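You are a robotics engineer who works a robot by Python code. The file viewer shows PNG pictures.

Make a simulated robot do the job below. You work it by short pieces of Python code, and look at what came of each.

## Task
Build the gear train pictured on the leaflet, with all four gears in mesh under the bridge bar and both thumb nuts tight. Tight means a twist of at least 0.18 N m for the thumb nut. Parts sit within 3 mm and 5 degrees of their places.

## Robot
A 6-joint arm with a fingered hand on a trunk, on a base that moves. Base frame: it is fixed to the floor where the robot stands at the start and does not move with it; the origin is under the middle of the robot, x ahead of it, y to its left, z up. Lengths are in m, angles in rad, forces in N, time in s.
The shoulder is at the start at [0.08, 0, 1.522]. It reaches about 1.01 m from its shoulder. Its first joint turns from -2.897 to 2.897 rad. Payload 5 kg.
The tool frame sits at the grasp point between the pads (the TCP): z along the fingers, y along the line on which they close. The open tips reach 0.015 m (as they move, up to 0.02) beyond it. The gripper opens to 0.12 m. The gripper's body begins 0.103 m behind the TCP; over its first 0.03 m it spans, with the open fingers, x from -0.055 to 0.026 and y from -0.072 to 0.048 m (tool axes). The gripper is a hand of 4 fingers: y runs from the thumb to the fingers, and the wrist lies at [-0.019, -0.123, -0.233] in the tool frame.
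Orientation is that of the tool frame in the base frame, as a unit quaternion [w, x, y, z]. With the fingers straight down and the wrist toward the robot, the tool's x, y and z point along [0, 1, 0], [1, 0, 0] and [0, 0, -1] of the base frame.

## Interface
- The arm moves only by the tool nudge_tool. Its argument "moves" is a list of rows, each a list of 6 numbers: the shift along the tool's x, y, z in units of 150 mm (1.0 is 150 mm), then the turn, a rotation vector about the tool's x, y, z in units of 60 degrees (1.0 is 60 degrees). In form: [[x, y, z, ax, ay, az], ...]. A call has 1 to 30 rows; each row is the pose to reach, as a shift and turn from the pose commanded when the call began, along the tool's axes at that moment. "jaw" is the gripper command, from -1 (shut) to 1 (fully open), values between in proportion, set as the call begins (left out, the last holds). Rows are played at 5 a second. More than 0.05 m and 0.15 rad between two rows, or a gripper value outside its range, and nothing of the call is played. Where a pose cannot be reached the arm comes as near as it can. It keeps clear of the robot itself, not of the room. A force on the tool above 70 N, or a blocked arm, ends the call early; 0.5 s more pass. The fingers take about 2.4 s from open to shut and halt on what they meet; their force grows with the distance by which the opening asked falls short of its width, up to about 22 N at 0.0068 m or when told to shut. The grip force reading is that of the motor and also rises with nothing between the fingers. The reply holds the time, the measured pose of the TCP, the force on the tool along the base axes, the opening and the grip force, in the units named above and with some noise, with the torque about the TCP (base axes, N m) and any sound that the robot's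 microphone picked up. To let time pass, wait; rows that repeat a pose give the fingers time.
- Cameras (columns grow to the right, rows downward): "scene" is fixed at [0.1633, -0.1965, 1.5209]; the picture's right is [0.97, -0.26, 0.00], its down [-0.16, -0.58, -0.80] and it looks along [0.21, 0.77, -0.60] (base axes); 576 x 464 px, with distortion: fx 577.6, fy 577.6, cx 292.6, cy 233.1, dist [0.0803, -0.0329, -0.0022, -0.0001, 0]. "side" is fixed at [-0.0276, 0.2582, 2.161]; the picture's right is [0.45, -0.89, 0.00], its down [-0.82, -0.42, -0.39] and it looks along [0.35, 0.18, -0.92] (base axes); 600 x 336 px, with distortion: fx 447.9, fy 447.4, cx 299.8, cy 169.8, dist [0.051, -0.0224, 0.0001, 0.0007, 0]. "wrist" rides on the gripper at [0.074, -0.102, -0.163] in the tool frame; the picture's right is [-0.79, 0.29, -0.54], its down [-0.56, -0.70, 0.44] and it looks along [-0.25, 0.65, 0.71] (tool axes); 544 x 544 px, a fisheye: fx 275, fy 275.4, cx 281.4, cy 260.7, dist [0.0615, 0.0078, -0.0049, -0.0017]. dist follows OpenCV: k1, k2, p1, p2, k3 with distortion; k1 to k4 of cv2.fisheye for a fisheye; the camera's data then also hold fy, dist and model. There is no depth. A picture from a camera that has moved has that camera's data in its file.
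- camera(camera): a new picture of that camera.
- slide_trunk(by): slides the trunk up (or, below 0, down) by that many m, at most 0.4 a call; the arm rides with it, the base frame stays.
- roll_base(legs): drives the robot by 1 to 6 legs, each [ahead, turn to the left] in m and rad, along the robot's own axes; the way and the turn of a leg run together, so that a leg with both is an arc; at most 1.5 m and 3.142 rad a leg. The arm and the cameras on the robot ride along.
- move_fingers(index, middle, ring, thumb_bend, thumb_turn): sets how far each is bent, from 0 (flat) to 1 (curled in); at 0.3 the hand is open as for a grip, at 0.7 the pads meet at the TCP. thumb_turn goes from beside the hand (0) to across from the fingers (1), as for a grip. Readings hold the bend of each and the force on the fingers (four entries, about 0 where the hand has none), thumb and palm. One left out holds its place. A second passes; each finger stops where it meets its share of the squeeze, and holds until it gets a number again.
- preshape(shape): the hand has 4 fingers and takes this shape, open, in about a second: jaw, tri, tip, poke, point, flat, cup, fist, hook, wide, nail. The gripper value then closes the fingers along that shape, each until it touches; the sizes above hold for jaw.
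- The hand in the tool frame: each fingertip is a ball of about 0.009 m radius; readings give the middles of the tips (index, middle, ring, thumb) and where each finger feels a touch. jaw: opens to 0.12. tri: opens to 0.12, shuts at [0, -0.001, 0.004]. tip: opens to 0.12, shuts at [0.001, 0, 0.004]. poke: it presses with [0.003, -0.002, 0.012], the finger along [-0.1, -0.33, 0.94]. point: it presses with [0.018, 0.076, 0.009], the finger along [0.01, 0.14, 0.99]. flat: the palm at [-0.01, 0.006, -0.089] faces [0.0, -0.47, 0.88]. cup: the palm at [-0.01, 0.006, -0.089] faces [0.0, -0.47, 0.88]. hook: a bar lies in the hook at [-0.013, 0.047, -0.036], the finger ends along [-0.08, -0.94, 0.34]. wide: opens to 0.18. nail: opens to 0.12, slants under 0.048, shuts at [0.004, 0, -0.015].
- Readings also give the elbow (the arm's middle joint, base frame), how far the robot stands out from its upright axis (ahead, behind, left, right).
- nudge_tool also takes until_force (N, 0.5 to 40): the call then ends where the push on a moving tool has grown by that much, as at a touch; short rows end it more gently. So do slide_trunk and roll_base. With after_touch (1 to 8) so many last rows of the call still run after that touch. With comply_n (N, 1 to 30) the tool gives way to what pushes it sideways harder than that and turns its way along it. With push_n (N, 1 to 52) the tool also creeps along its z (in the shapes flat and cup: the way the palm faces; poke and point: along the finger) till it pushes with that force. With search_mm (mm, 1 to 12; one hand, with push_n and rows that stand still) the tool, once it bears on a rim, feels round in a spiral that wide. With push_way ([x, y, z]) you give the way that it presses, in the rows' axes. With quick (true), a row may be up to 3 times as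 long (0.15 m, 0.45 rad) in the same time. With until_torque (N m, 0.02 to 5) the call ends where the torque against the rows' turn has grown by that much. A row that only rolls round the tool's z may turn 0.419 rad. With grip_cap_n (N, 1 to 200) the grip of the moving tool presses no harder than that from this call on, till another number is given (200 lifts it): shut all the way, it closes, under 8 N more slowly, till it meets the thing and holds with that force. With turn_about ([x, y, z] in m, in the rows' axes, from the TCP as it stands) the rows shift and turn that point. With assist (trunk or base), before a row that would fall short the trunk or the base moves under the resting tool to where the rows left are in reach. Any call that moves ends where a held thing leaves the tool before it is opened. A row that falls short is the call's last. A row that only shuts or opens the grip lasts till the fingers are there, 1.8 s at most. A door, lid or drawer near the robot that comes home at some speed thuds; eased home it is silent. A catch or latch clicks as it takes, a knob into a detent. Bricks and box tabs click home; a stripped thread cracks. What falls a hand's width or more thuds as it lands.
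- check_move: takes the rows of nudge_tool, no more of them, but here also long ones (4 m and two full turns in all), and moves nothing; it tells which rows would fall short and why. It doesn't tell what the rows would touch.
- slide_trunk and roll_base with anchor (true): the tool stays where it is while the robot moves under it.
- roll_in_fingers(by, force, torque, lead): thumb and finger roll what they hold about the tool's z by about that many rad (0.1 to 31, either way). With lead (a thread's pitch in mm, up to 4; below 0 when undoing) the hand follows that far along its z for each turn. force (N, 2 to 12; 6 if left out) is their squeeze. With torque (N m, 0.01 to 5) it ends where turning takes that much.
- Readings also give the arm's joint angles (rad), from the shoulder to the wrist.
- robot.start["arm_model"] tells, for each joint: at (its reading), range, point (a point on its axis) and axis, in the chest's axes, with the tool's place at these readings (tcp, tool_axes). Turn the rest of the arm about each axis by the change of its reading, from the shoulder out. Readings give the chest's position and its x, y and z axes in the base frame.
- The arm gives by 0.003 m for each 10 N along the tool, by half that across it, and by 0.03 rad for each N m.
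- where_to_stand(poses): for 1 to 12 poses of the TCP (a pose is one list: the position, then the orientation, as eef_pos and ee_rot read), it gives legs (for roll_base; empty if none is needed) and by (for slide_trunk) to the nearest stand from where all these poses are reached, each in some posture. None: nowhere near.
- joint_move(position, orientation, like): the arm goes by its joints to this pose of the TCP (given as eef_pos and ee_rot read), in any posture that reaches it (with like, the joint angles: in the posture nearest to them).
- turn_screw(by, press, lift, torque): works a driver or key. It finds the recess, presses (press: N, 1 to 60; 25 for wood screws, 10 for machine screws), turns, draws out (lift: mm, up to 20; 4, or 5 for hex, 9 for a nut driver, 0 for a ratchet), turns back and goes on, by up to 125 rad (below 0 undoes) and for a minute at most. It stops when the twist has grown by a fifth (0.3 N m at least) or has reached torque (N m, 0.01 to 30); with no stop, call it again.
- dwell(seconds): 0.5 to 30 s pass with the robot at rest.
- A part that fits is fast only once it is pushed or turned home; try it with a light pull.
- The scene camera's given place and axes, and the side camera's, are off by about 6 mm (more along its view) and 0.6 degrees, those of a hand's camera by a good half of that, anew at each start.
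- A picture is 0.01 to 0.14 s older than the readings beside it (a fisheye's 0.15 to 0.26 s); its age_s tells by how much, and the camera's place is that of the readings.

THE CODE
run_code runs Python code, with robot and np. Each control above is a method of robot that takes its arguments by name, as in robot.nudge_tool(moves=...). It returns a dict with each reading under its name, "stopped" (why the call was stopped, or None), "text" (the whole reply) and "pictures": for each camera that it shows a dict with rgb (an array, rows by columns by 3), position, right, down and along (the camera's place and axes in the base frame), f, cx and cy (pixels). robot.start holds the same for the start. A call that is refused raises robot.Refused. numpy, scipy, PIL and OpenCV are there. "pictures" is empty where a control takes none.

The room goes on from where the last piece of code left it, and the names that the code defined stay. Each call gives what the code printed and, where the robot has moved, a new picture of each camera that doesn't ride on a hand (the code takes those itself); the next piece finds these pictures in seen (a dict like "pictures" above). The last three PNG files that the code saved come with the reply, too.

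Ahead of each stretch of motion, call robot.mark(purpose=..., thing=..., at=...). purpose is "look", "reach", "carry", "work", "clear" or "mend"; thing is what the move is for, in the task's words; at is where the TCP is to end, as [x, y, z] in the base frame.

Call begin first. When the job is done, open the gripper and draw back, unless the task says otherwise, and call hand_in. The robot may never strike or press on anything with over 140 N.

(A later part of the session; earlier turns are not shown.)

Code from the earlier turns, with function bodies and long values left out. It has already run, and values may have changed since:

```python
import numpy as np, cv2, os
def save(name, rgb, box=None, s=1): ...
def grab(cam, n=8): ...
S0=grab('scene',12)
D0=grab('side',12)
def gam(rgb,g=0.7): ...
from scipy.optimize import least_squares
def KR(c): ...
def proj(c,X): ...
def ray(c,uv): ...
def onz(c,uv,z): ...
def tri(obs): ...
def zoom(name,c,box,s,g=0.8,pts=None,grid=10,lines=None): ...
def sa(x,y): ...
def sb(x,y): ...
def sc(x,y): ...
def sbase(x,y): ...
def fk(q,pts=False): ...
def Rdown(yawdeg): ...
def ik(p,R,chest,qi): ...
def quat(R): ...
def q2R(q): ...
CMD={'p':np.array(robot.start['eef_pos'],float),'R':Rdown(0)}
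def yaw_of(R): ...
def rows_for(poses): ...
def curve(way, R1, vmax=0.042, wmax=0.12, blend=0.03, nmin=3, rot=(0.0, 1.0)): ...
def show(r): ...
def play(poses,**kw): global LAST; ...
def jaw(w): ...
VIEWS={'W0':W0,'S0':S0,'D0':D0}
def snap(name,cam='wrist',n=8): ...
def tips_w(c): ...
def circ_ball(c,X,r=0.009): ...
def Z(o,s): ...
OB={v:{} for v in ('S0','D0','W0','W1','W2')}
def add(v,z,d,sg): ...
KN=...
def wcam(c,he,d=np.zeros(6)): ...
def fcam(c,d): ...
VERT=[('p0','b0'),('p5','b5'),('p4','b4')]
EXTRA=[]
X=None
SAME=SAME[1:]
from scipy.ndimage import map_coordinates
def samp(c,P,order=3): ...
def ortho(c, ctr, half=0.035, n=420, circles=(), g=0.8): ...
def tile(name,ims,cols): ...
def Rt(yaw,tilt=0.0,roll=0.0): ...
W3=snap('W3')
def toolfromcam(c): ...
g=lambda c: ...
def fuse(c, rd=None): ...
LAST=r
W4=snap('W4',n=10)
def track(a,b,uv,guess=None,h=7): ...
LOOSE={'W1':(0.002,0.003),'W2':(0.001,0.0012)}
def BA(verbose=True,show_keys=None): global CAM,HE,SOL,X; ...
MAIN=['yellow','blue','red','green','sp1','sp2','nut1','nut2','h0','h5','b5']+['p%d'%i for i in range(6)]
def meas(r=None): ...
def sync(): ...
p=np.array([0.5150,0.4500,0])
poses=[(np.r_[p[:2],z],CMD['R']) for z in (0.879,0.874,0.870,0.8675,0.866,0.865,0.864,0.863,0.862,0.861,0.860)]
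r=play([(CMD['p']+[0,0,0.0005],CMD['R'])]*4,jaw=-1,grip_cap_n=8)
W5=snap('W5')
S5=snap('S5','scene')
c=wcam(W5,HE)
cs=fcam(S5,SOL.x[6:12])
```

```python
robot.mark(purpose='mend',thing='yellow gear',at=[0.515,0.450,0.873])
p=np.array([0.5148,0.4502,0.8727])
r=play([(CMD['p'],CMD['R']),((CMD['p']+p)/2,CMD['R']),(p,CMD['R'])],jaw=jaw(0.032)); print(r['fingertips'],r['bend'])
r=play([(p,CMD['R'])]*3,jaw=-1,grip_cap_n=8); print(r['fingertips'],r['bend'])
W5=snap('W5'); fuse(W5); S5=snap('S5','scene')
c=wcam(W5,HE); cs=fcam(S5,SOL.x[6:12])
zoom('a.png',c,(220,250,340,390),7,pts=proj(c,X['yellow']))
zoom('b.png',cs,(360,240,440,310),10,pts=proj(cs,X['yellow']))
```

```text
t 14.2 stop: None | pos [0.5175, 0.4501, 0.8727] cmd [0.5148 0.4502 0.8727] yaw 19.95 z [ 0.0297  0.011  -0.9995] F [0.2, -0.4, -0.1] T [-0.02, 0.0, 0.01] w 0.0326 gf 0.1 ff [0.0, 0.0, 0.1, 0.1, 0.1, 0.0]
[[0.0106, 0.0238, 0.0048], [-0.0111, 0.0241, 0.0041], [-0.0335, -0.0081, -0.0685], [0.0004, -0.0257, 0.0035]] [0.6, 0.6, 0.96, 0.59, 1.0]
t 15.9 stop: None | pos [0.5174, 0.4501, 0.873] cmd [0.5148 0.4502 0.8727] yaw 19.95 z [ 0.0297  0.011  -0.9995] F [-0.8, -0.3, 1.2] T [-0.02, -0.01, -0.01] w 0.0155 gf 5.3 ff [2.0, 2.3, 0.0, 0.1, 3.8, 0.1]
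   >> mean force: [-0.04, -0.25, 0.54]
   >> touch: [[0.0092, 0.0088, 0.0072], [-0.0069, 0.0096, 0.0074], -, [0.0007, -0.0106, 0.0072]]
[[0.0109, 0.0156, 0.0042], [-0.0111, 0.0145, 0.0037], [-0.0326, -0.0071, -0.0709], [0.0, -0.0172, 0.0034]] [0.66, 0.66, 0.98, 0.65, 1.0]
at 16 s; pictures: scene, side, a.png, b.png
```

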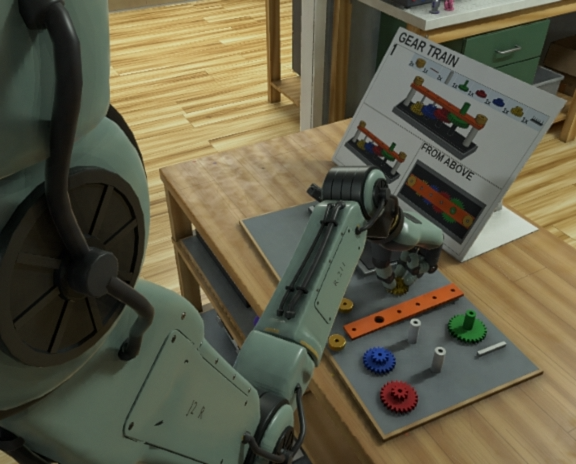

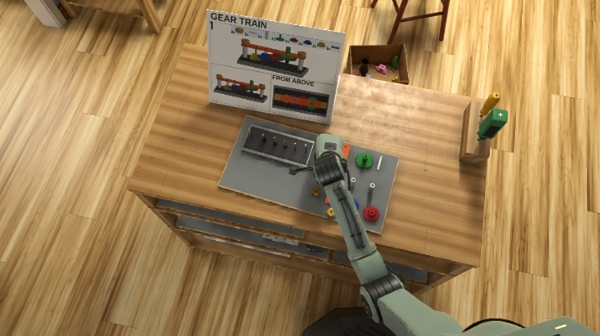

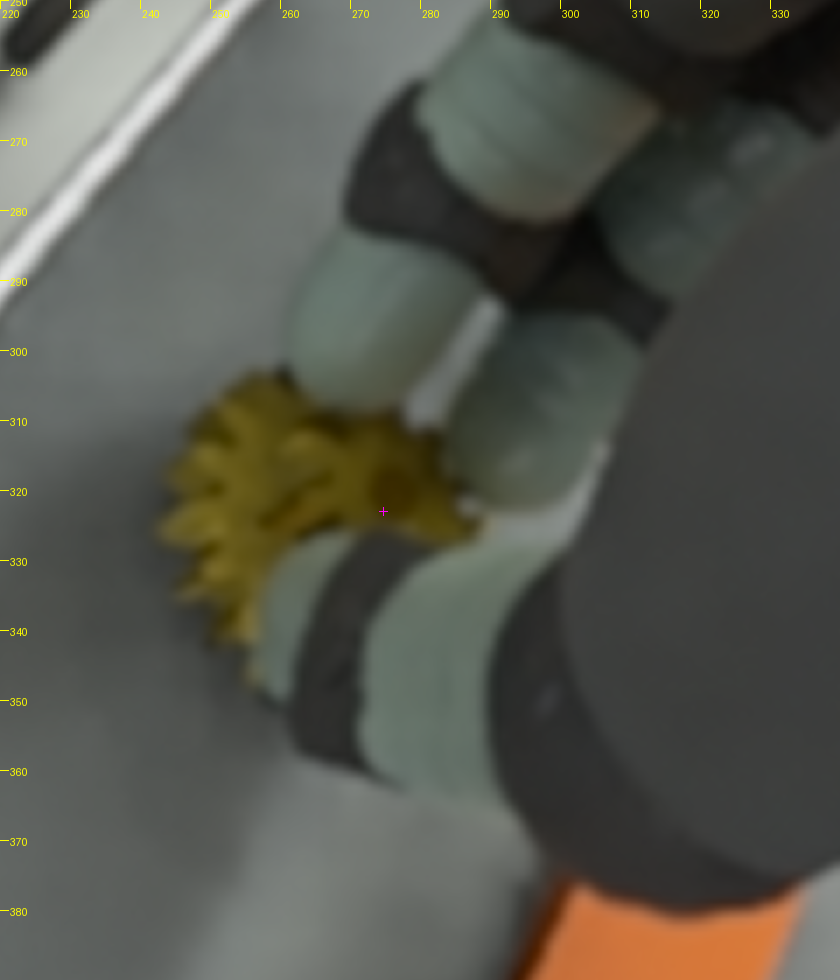

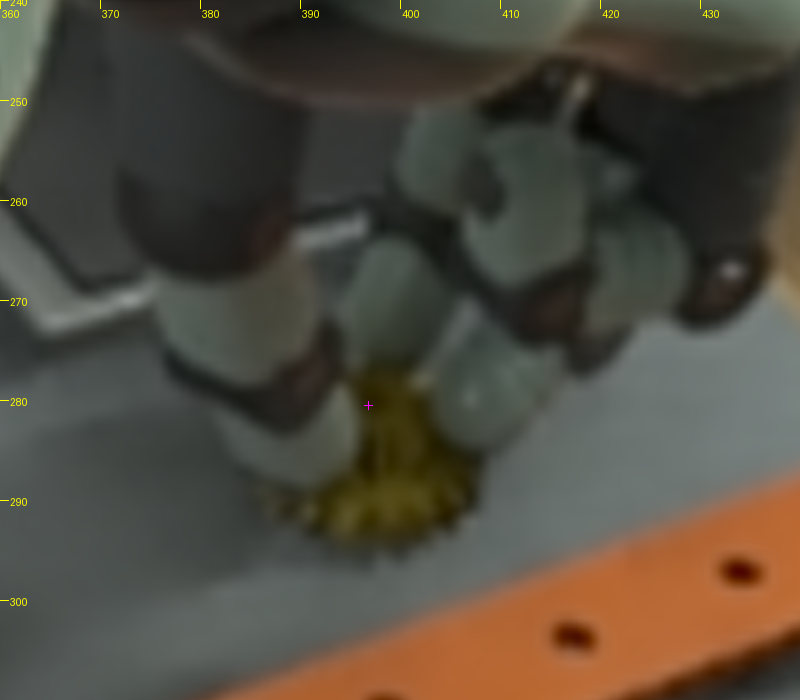

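```python
robot.mark(purpose='carry',thing='yellow gear',at=[0.513,0.549,0.889])
sync()
p=CMD['p'].copy()
r=play([(p+[0,0,dz],CMD['R']) for dz in (0.002,0.007,0.013,0.016,0.016)]); print(r['fingertips'])
W6=snap('W6'); fuse(W6); S6=snap('S6','scene')
c=wcam(W6,HE); cs=fcam(S6,SOL.x[6:12])
zoom('a.png',c,(220,270,320,370),9,g=0.6)
zoom('b.png',cs,(360,240,440,310),10)
print(cv2.phaseCorrelate(g(W5)[300:345,240:290].astype(np.float64),g(W6)[300:345,240:290].astype(np.float64)))
```

```text
t 17.1 stop: stopped in row 4: the held thing left the tool; the commanded pose is now the measured one | pos [0.5153, 0.4498, 0.8808] cmd [0.5174 0.4501 0.889 ] yaw 19.95 z [ 0.0297  0.011  -0.9995] F [-1.3, -0.2, -0.3] T [-0.01, 0.02, 0.0] w 0.004 gf 0.1 ff [0.1, 0.1, 0.0, 0.0, 0.0, 0.0]
   >> stopped in row 4: the held thing left the tool; the commanded pose is now the measured one
[[0.0122, 0.0102, 0.0055], [-0.0115, 0.0089, 0.0044], [-0.033, -0.0082, -0.0655], [-0.0002, -0.0124, 0.0031]]
((-0.6613866597381701, 0.47992836624022317), 0.30024150807160943)
at 17 s; pictures: scene, side, a.png, b.png
```

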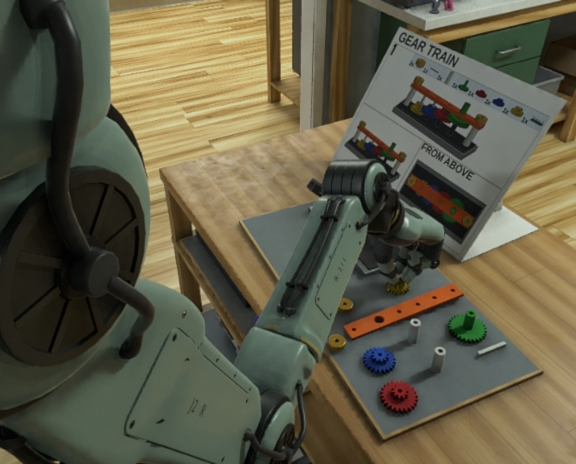

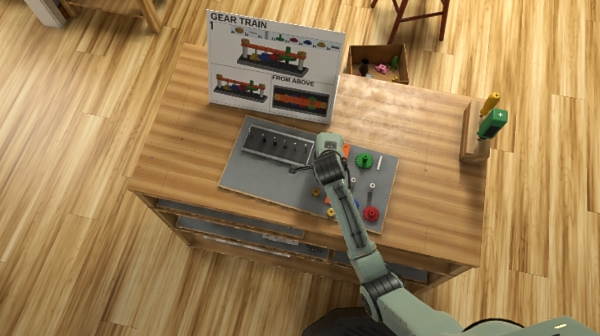

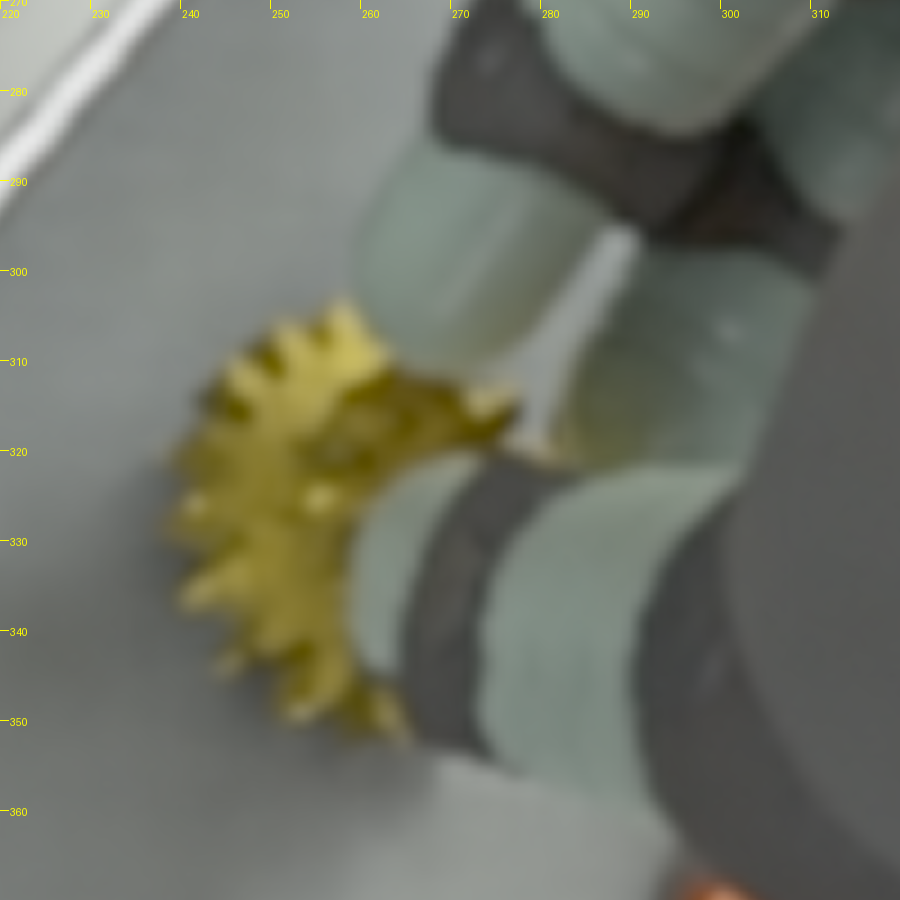

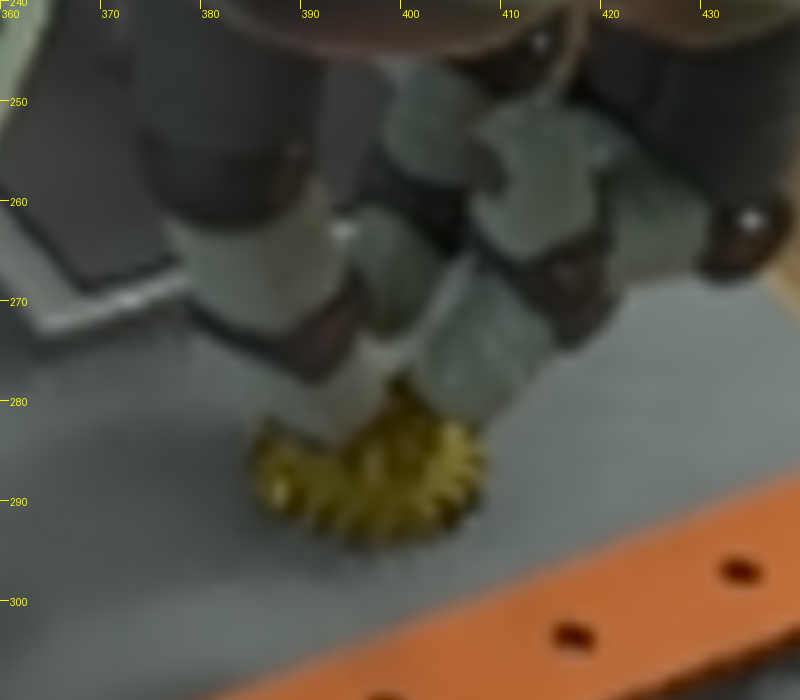

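```python
robot.mark(purpose='mend',thing='yellow gear',at=[0.515,0.450,0.866])
CMD['p'],CMD['R']=meas()
r=play(curve([(0.5153,0.4498,0.892)],Rt(20),vmax=0.01),jaw=jaw(0.03))
r=robot.preshape(shape='nail'); LAST=r; show(r); print(r['fingertips'],r['bend'])
W7=snap('W7'); fuse(W7); S7=snap('S7','scene')
c=wcam(W7,HE); cs=fcam(S7,SOL.x[6:12])
zoom('a.png',c,(200,200,400,440),4.5,g=0.7,pts=proj(c,X['yellow']))
zoom('b.png',cs,(340,220,460,310),8,pts=proj(cs,X['yellow']))
```

```text
t 18.1 stop: None | pos [0.5168, 0.4506, 0.8925] cmd [0.5153 0.4498 0.892 ] yaw 20.04 z [ 0.  0. -1.] F [-0.2, -0.1, 0.1] T [0.01, -0.03, 0.03] w 0.0299 gf 0.0 ff [0.0, 0.0, 0.0, 0.0, 0.1, 0.0]
t 19.1 stop: None | pos [0.5168, 0.4508, 0.8925] cmd [0.5153 0.4498 0.892 ] yaw 20.04 z [ 0.  0. -1.] F [0.6, 0.8, 0.6] T [0.01, -0.02, -0.01] w 0.11 gf 0.1 ff [0.0, 0.1, 0.0, 0.1, 0.0, 0.0]
[[0.0001, 0.0677, 0.0035], [-0.0114, -0.0038, -0.053], [-0.0327, -0.0081, -0.0654], [0.0008, -0.0684, 0.0021]] [0.31, 0.91, 0.95, 0.33, 0.98]
at 21 s; pictures: scene, side, a.png, b.png
```

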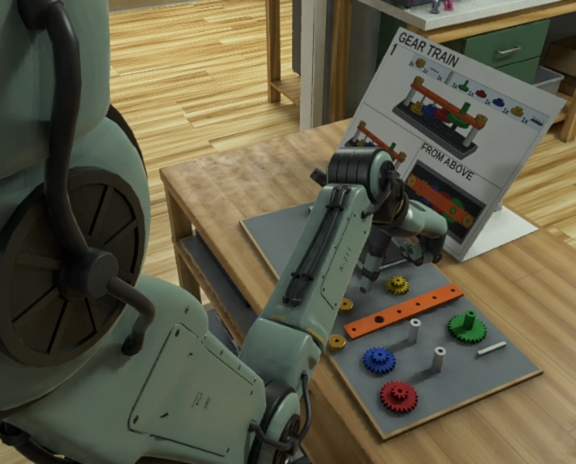

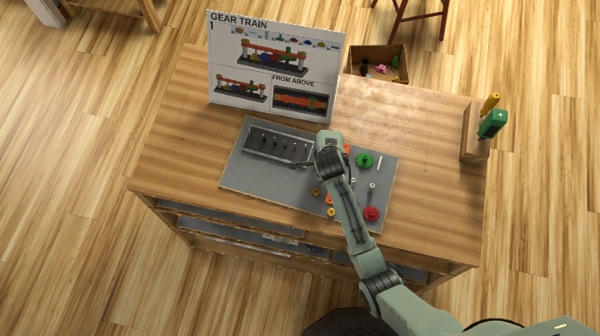

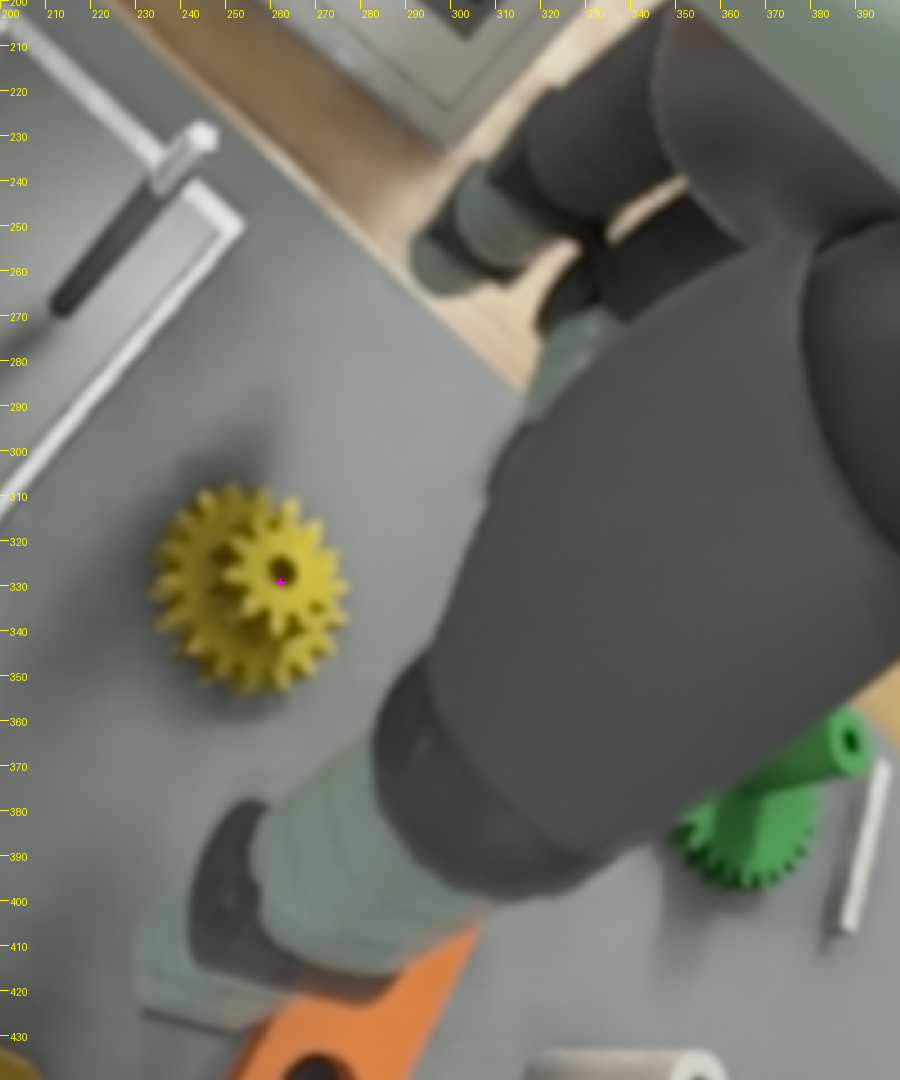

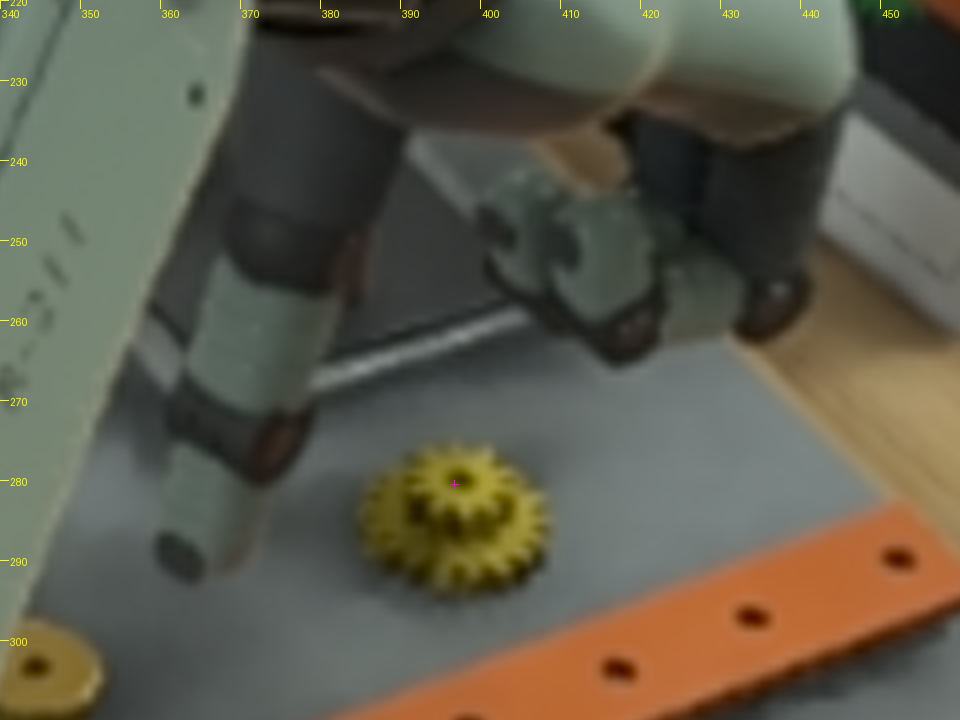

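```python
def autoadd(name,ref,keys,sg=0.45,h=7):
    # carry features over from a nearby settled view, after warping it by the predicted local affinity
    c=wcam(VIEWS[name],HE); a=CAM[ref]; OB.setdefault(name,{})
    for k in keys:
        if k not in OB[ref]: continue
        uv=proj(c,X[k])[0]
        if not (8<uv[0]<536 and 8<uv[1]<536): continue
        # fronto-parallel patch through the point
        yy,xx=np.mgrid[-h-1:h+2,-h-1:h+2]; d=ray(c,np.c_[uv[0]+xx.ravel(),uv[1]+yy.ravel()]); n=np.array([0,0,1.]) if k[0] not in 'LTB' else np.cross(X['BR']-X['BL'],X['TL']-X['BL'])
        P=c['position']+d*(((X[k]-c['position'])@n)/(d@n))[:,None]
        ua=proj(a,P)+(OB[ref][k][0]-proj(a,X[k])[0])
        patch=np.stack([map_coordinates(a['rgb'][...,j],[ua[:,1],ua[:,0]],order=1,mode='nearest') for j in range(3)],-1).reshape(2*h+3,2*h+3,3)
        u=track({'rgb':patch},c,np.array([h+1.,h+1.]),guess=uv,h=h)
        OB[name][k]=(u,max(sg,OB[ref][k][1]))
    print(name,{k:np.round(OB[name][k][0]-proj(c,X[k])[0],1).tolist() for k in OB[name] if k in X})
autoadd('W7','W4',['p0','p1','p2','p3','p4','p5','b0','b4','b5','iA','iB','iC','cB','cC','h1','h0','nut1','sp1','sp2','green','blue','LL','LR','LH','TL','BL','BR'])
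OB['W7']['yellow2']=(Z((200,200),4.5)(282,572),0.4); OB['S0']['yellow2']=(Z((340,220),8)(458,480),0.3)
SAME[2].append('yellow2'); print(SAME)
EXTRA.append(lambda he,cams,P:(P['yellow'][2]-0.8662)/0.0005)
BA(False,MAIN+['yellow2'])
y2=X['yellow2']
tgt=np.r_[y2[:2]-0.002*Rt(20)[:2,0],0.878]
off=meas()[0]-CMD['p']; print(off,tgt)
p0=CMD['p'].copy(); p1=tgt-[0.0007,0.0003,0]
r=play([(p0+(p1-p0)*u,CMD['R']) for u in (0.03,0.1,0.22,0.4,0.6,0.78,0.92,1,1)],jaw=jaw(0.034)); print(r['fingertips'],r['bend'])
W8=snap('W8'); fuse(W8); S8=snap('S8','scene')
c=wcam(W8,HE); cs=fcam(S8,SOL.x[6:12]); T=tips_w(c)
zoom('a.png',c,(220,240,350,390),7,g=0.7,pts=proj(c,y2),lines=[circ_ball(c,T[i]) for i in (0,3)])
zoom('b.png',cs,(360,230,440,310),10,pts=proj(cs,y2),lines=[circ_ball(cs,T[i]) for i in (0,3)])
```

```text
W7 {'p0': [1.1, 0.5], 'p1': [0.6, -0.1], 'p2': [0.5, 0.1], 'p3': [0.6, 0.1], 'p4': [2.4, -0.4], 'p5': [0.4, -0.6], 'b0': [0.2, 0.3], 'b4': [0.6, 0.2], 'b5': [0.7, -0.3], 'iA': [0.9, -0.8], 'iB': [0.3, -0.4], 'iC': [0.4, -0.3], 'cB': [0.6, 0.1], 'cC': [0.3, 0.0], 'h1': [0.3, -0.5], 'h0': [0.1, -0.8], 'nut1': [0.3, -0.3], 'sp1': [-0.2, -0.5], 'sp2': [-0.3, -0.3], 'green': [-0.0, -0.3], 'blue': [-0.0, -0.8], 'LL': [0.3, 0.2], 'LR': [-0.0, -0.0], 'LH': [0.1, -0.0], 'TL': [0.2, -0.2], 'BL': [-0.1, 0.3], 'BR': [-0.2, 0.4]}
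[['p1', 'p2', 'p3', 'p4'], ['p0', 'p5'], ['yellow', 'blue', 'red', 'yellow2'], ['sp1', 'sp2'], ['nut1', 'nut2'], ['iA', 'iB', 'iC', 'iD', 'b0', 'b5'], ['cA', 'cB', 'cC', 'cD']]
cost 56.453283173822456 498 he [-1.3  3.4  2.5  0.2 -1.1 -1.6] sd [0.8 0.9 0.8 1.4 1.6 1.9]
S [-5.9  1.2 -3.3  8.9 -3.7 -0.4] D [-1.9 -2.1  3.7  1.7 -2.  -1.1]
W0 [-0.  -0.  -0.  -0.1  0.2 -0.1]
W1 [ 0.1 -0.3  0.7 -0.5  0.9  1. ]
W2 [ 0.5  0.6 -1.8 -0.1  0.6 -0.4]
W4 [ 0.3 -0.  -0.   0.5 -0.5 -0.1]
W7 [-0.3  0.   0.1 -0.2 -0.2  0.2]
b5 [0.5194 0.5133 0.8645] [0.9 0.8 0.8] {}
blue [0.4282 0.3107 0.8663] [1.  1.  0.5] {}
green [0.5829 0.3349 0.8867] [1.  0.9 0.7] {}
h0 [0.4131 0.3755 0.8559] [1.  0.9 0.7] {}
h5 [0.5949 0.4073 0.8652] [1.  0.9 0.8] {}
nut1 [0.4149 0.426  0.8621] [0.9 0.8 0.7] {}
nut2 [0.3779 0.3553 0.8622] [1.  0.9 0.7] {}
p0 [0.4883 0.6955 0.9217] [0.9 1.  0.7] {}
p1 [0.4958 0.6517 0.9093] [0.9 1.  0.8] {}
p2 [0.5021 0.615  0.9092] [0.9 0.9 0.7] {}
p3 [0.5079 0.5805 0.9092] [0.9 0.9 0.7] {}
p4 [0.5134 0.5487 0.9093] [0.9 0.8 0.7] {'W7': [-1.6, 0.3]}
p5 [0.5194 0.5134 0.9218] [0.9 0.8 0.7] {'W0': [1.2, -1.4]}
red [0.4302 0.2449 0.8663] [1.1 1.1 0.5] {}
sp1 [0.4928 0.3367 0.8888] [1.  0.9 0.6] {}
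sp2 [0.5029 0.2778 0.8888] [1.  1.  0.6] {}
yellow [0.516  0.4503 0.8663] [0.9 0.8 0.5] {}
yellow2 [0.5173 0.4515 0.8663] [0.9 0.8 0.5] {}
[0.0015 0.001  0.0005] [0.51802489 0.44958306 0.878     ]
t 26.2 stop: None | pos [0.5191, 0.4493, 0.8789] cmd [0.5173 0.4493 0.878 ] yaw 20.04 z [ 0.  0. -1.] F [-0.5, 0.3, -0.4] T [0.02, -0.01, 0.03] w 0.0343 gf 0.0 ff [0.0, 0.0, 0.1, 0.0, 0.0, 0.1]
[[0.0033, 0.0268, -0.0151], [-0.0125, -0.0037, -0.0558], [-0.0329, -0.0085, -0.0653], [0.0039, -0.027, -0.0158]] [0.7, 0.93, 0.95, 0.48, 1.0]
at 26 s; pictures: scene, side, a.png, b.png
```

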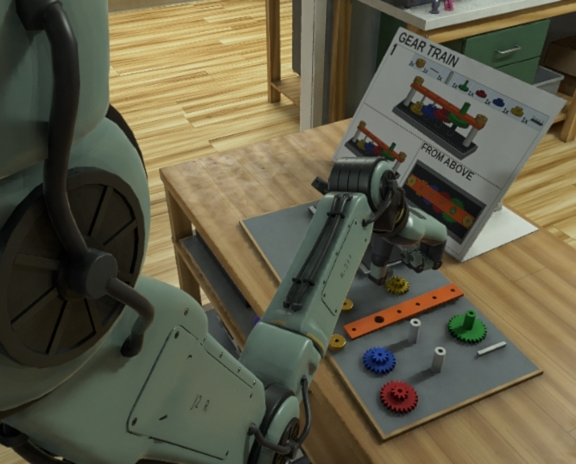

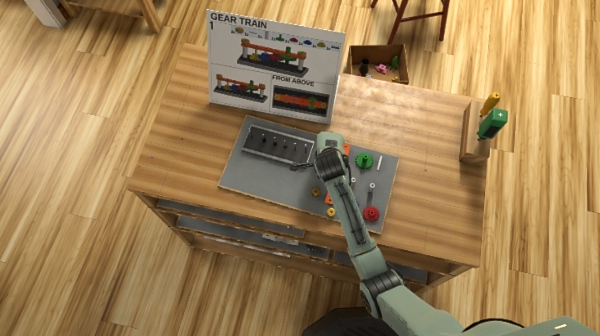

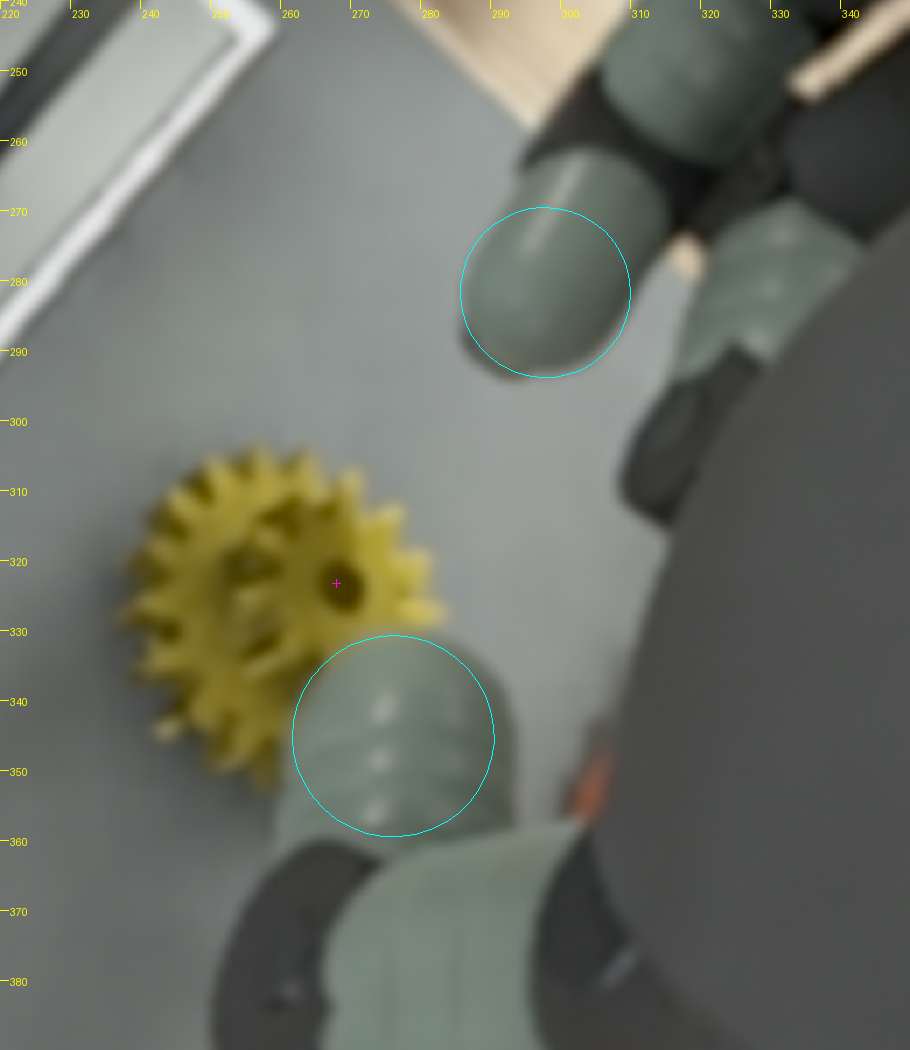

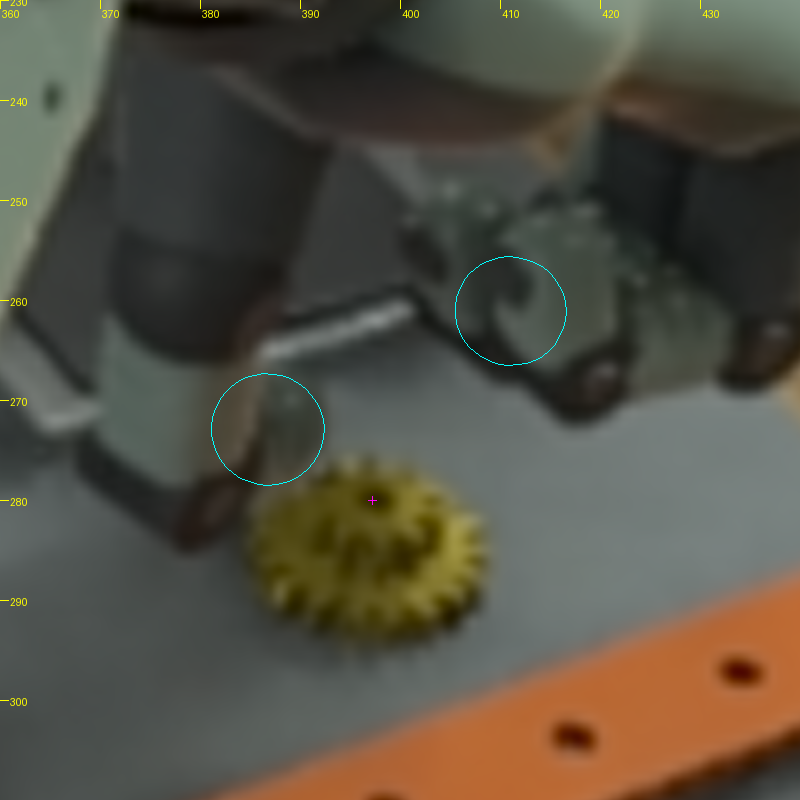

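```python
robot.mark(purpose='reach',thing='yellow gear',at=[0.5187,0.448,0.8515])
def descend(xy,zs,R=None,**kw):
    # guarded descent; keeps the commanded pose in step
    R=CMD['R'] if R is None else R
    r=play([(np.r_[xy,z],R) for z in zs],**kw)
    if r['stopped']:
        if 'measured one' in r['stopped']: CMD['p'],CMD['R']=meas()
        else: CMD['p']=np.r_[xy,meas()[0][2]]
    return r
xy=CMD['p'][:2]+[-0.0002,-0.0013]
r=descend(xy,(0.874,0.869,0.864,0.859,0.856,0.8545,0.8535,0.8525,0.8515,0.8505,0.8495,0.8485,0.8475),until_force=2.0,jaw=jaw(0.029)); print(r['fingertips'],r['bend'])
W8=snap('W8'); fuse(W8); S8=snap('S8','scene')
c=wcam(W8,HE); cs=fcam(S8,SOL.x[6:12]); T=tips_w(c); print(T)
zoom('a.png',c,(220,240,350,390),7,g=0.7,pts=proj(c,y2),lines=[circ_ball(c,T[i]) for i in (0,3)])
zoom('b.png',cs,(360,230,440,310),10,pts=proj(cs,y2),lines=[circ_ball(cs,T[i]) for i in (0,3)])
```

```text
t 29.7 stop: stopped in row 13: the force on the tool changed by as much as was asked; the commanded pose now lies on the row's line, as far along as the tool got | pos [0.5182, 0.4487, 0.85] cmd [0.5171 0.448  0.8475] yaw 20.04 z [ 0.0011  0.0016 -1.    ] F [0.0, 0.0, 2.9] T [0.0, -0.03, 0.01] w 0.0289 gf 0.1 ff [2.9, 0.1, 0.0, 0.1, 0.0, 0.1]
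   >> touch: [[0.0045, 0.018, -0.0058], -, -, -]
   >> stopped in row 13: the force on the tool changed by as much as was asked; the commanded pose now lies on the row's line, as far along as the tool got
[[0.0043, 0.0236, -0.0157], [-0.0125, -0.0037, -0.0558], [-0.0333, -0.0084, -0.066], [0.0034, -0.0253, -0.0167]] [0.71, 0.93, 0.95, 0.48, 1.0]
[[0.53853267 0.46034944 0.86605441]
 [0.51858222 0.43518047 0.90610492]
 [0.52126581 0.41401436 0.91628156]
 [0.49288504 0.44278702 0.86699002]]
at 30 s; pictures: scene, side, a.png, b.png
```

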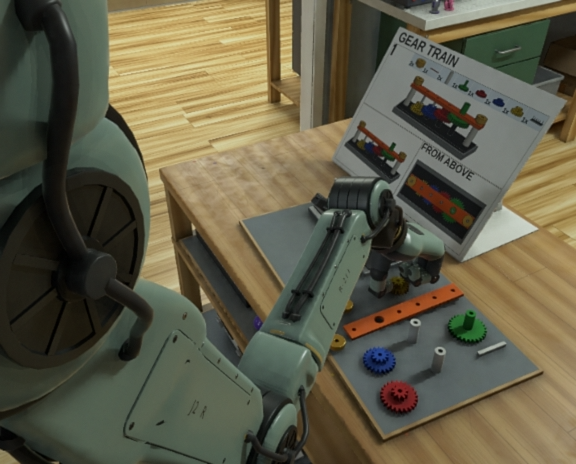

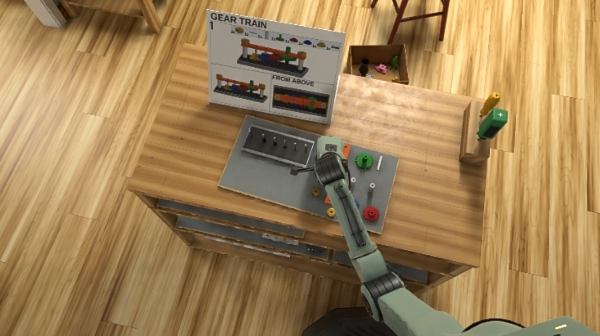

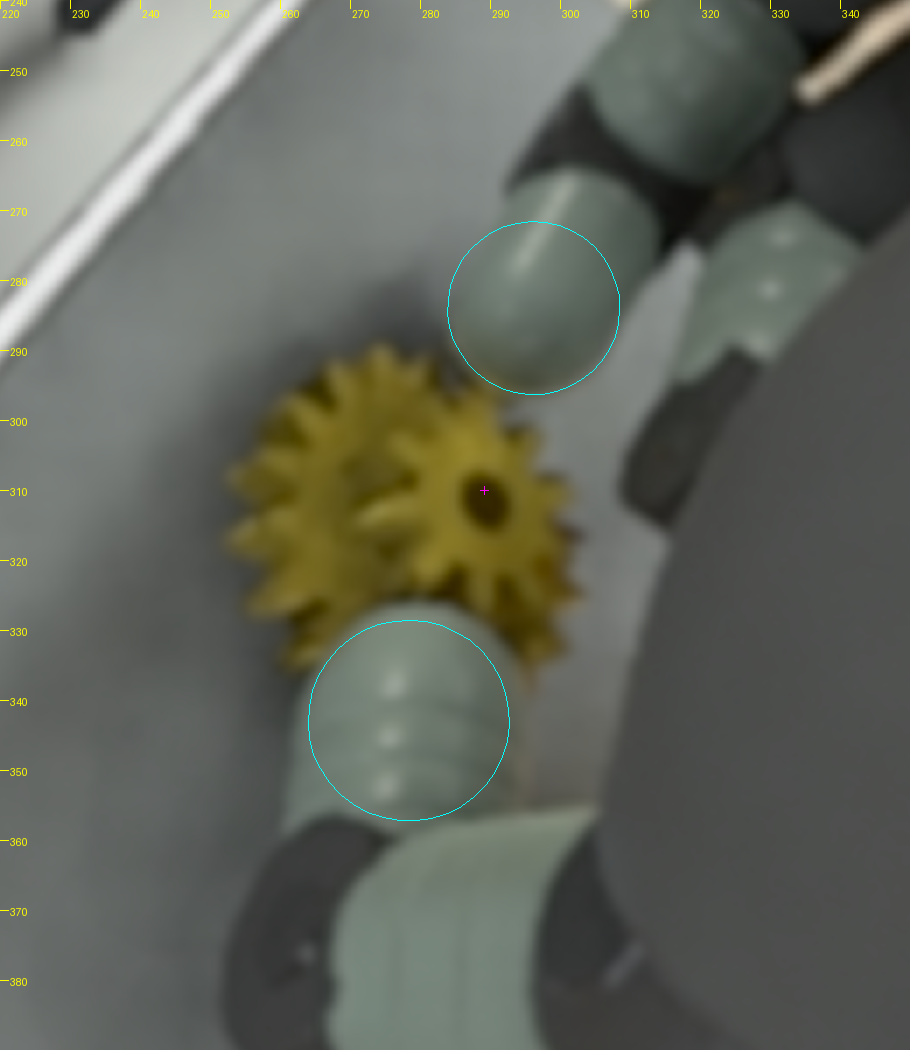

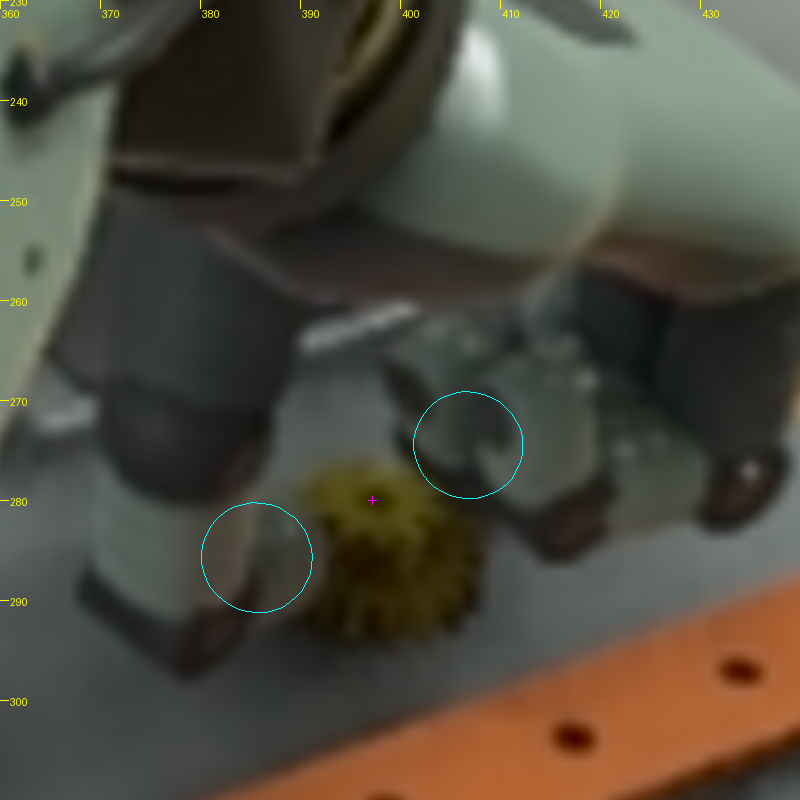

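```python
r=play([(CMD['p'],CMD['R'])]*3,jaw=-1,grip_cap_n=8,push_n=2); print(r['fingertips'],r['bend'])
W8=snap('W8'); fuse(W8); S8=snap('S8','scene')
c=wcam(W8,HE); cs=fcam(S8,SOL.x[6:12]); T=tips_w(c); print(T)
zoom('a.png',c,(220,240,350,390),7,g=0.7,pts=proj(c,y2),lines=[circ_ball(c,T[i]) for i in (0,3)])
zoom('b.png',cs,(360,230,440,310),10,pts=proj(cs,y2),lines=[circ_ball(cs,T[i]) for i in (0,3)])
```

```text
t 31.4 stop: None | pos [0.5184, 0.4475, 0.8508] cmd [0.5171 0.448  0.85  ] yaw 20.04 z [ 0.  0. -1.] F [-1.1, 0.0, -0.3] T [-0.01, -0.03, 0.0] w 0.0213 gf 3.4 ff [1.6, 0.1, 0.0, 0.0, 1.6, 0.0]
   >> mean force: [0.18, -0.29, 0.86]
   >> touch: [[0.0061, 0.0125, -0.0114], -, -, [0.0039, -0.0111, -0.0152]]
[[0.0046, 0.0188, -0.0157], [-0.0131, -0.0022, -0.0651], [-0.0327, -0.0071, -0.0726], [0.0034, -0.0205, -0.0174]] [0.73, 0.98, 0.99, 0.48, 1.0]
[[0.53392226 0.45853268 0.8664521 ]
 [0.52028105 0.43473534 0.91587127]
 [0.5224046  0.41464887 0.92338421]
 [0.49741963 0.4439236  0.86817052]]
at 31 s; pictures: scene, side, a.png, b.png
```

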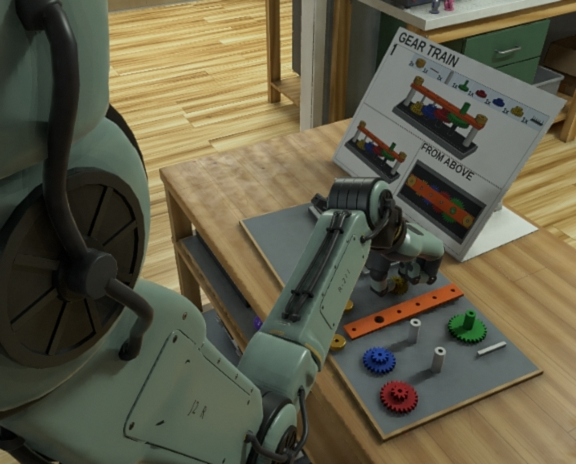

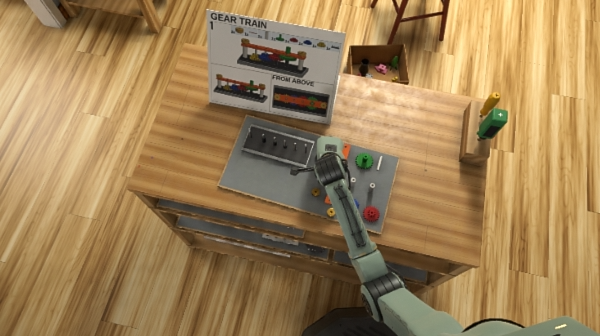

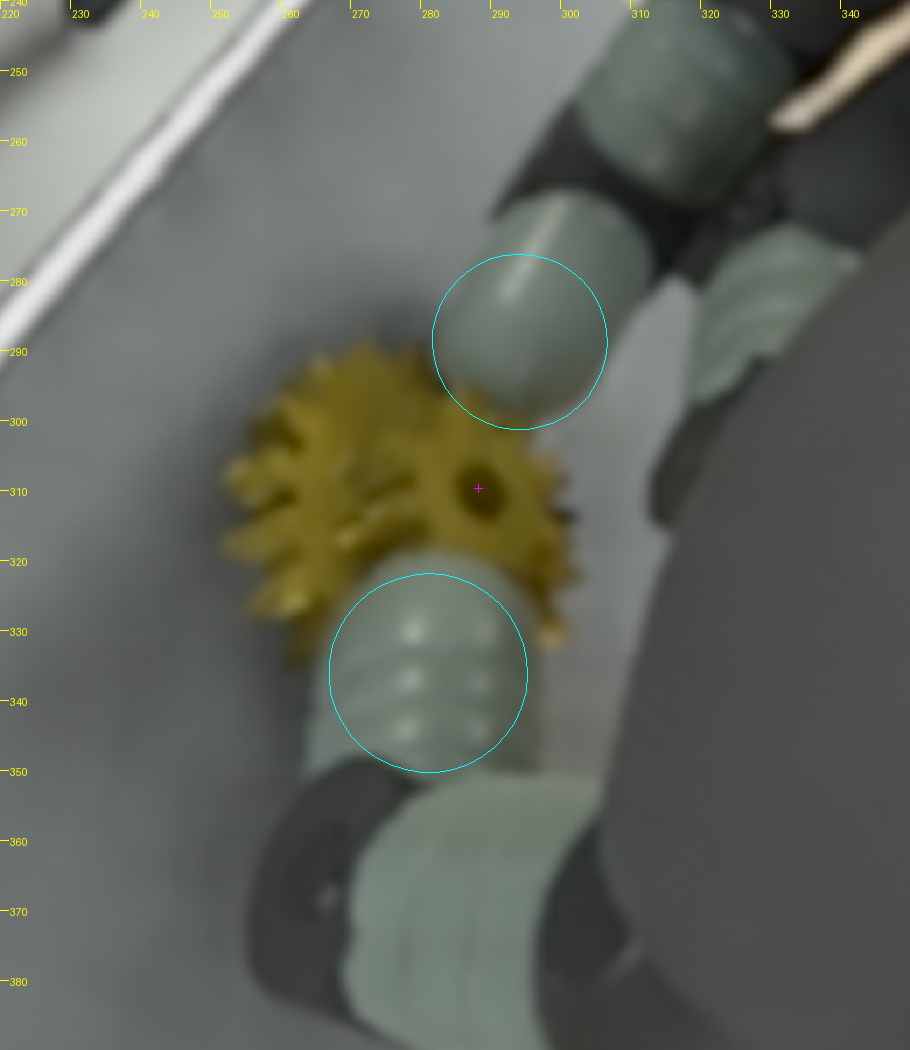

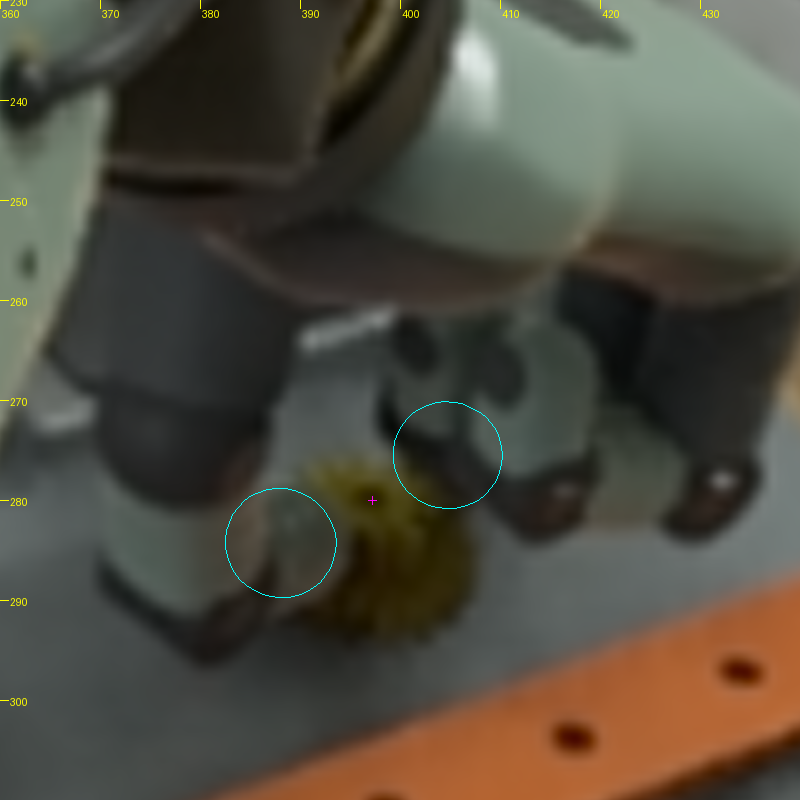

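```python
robot.mark(purpose='carry',thing='yellow gear',at=[0.514,0.545,0.955])
CMD['p'][2]=0.8503
p=CMD['p'].copy()
r=play([(p+[0,0,dz],CMD['R']) for dz in (0.001,0.004,0.010,0.016,0.019,0.019)]); print(r['fingertips'])
W9=snap('W9'); fuse(W9); S9=snap('S9','scene')
c=wcam(W9,HE); cs=fcam(S9,SOL.x[6:12])
zoom('a.png',c,(220,240,350,390),7,g=0.7)
zoom('b.png',cs,(360,230,440,310),10)
```

```text
t 32.7 stop: None | pos [0.5185, 0.4484, 0.8674] cmd [0.5171 0.448  0.8693] yaw 20.04 z [ 0.  0. -1.] F [-0.6, 0.3, -0.2] T [0.0, -0.01, -0.01] w 0.0189 gf 5.2 ff [3.0, 0.0, 0.1, 0.0, 2.8, 0.1]
   >> touch: [[0.004, 0.0127, -0.0141], -, -, [0.0039, -0.0116, -0.0139]]
[[0.0043, 0.0184, -0.0151], [-0.0116, -0.0031, -0.0672], [-0.0332, -0.0063, -0.0762], [0.0028, -0.019, -0.0167]]
at 33 s; pictures: scene, side, a.png, b.png
```

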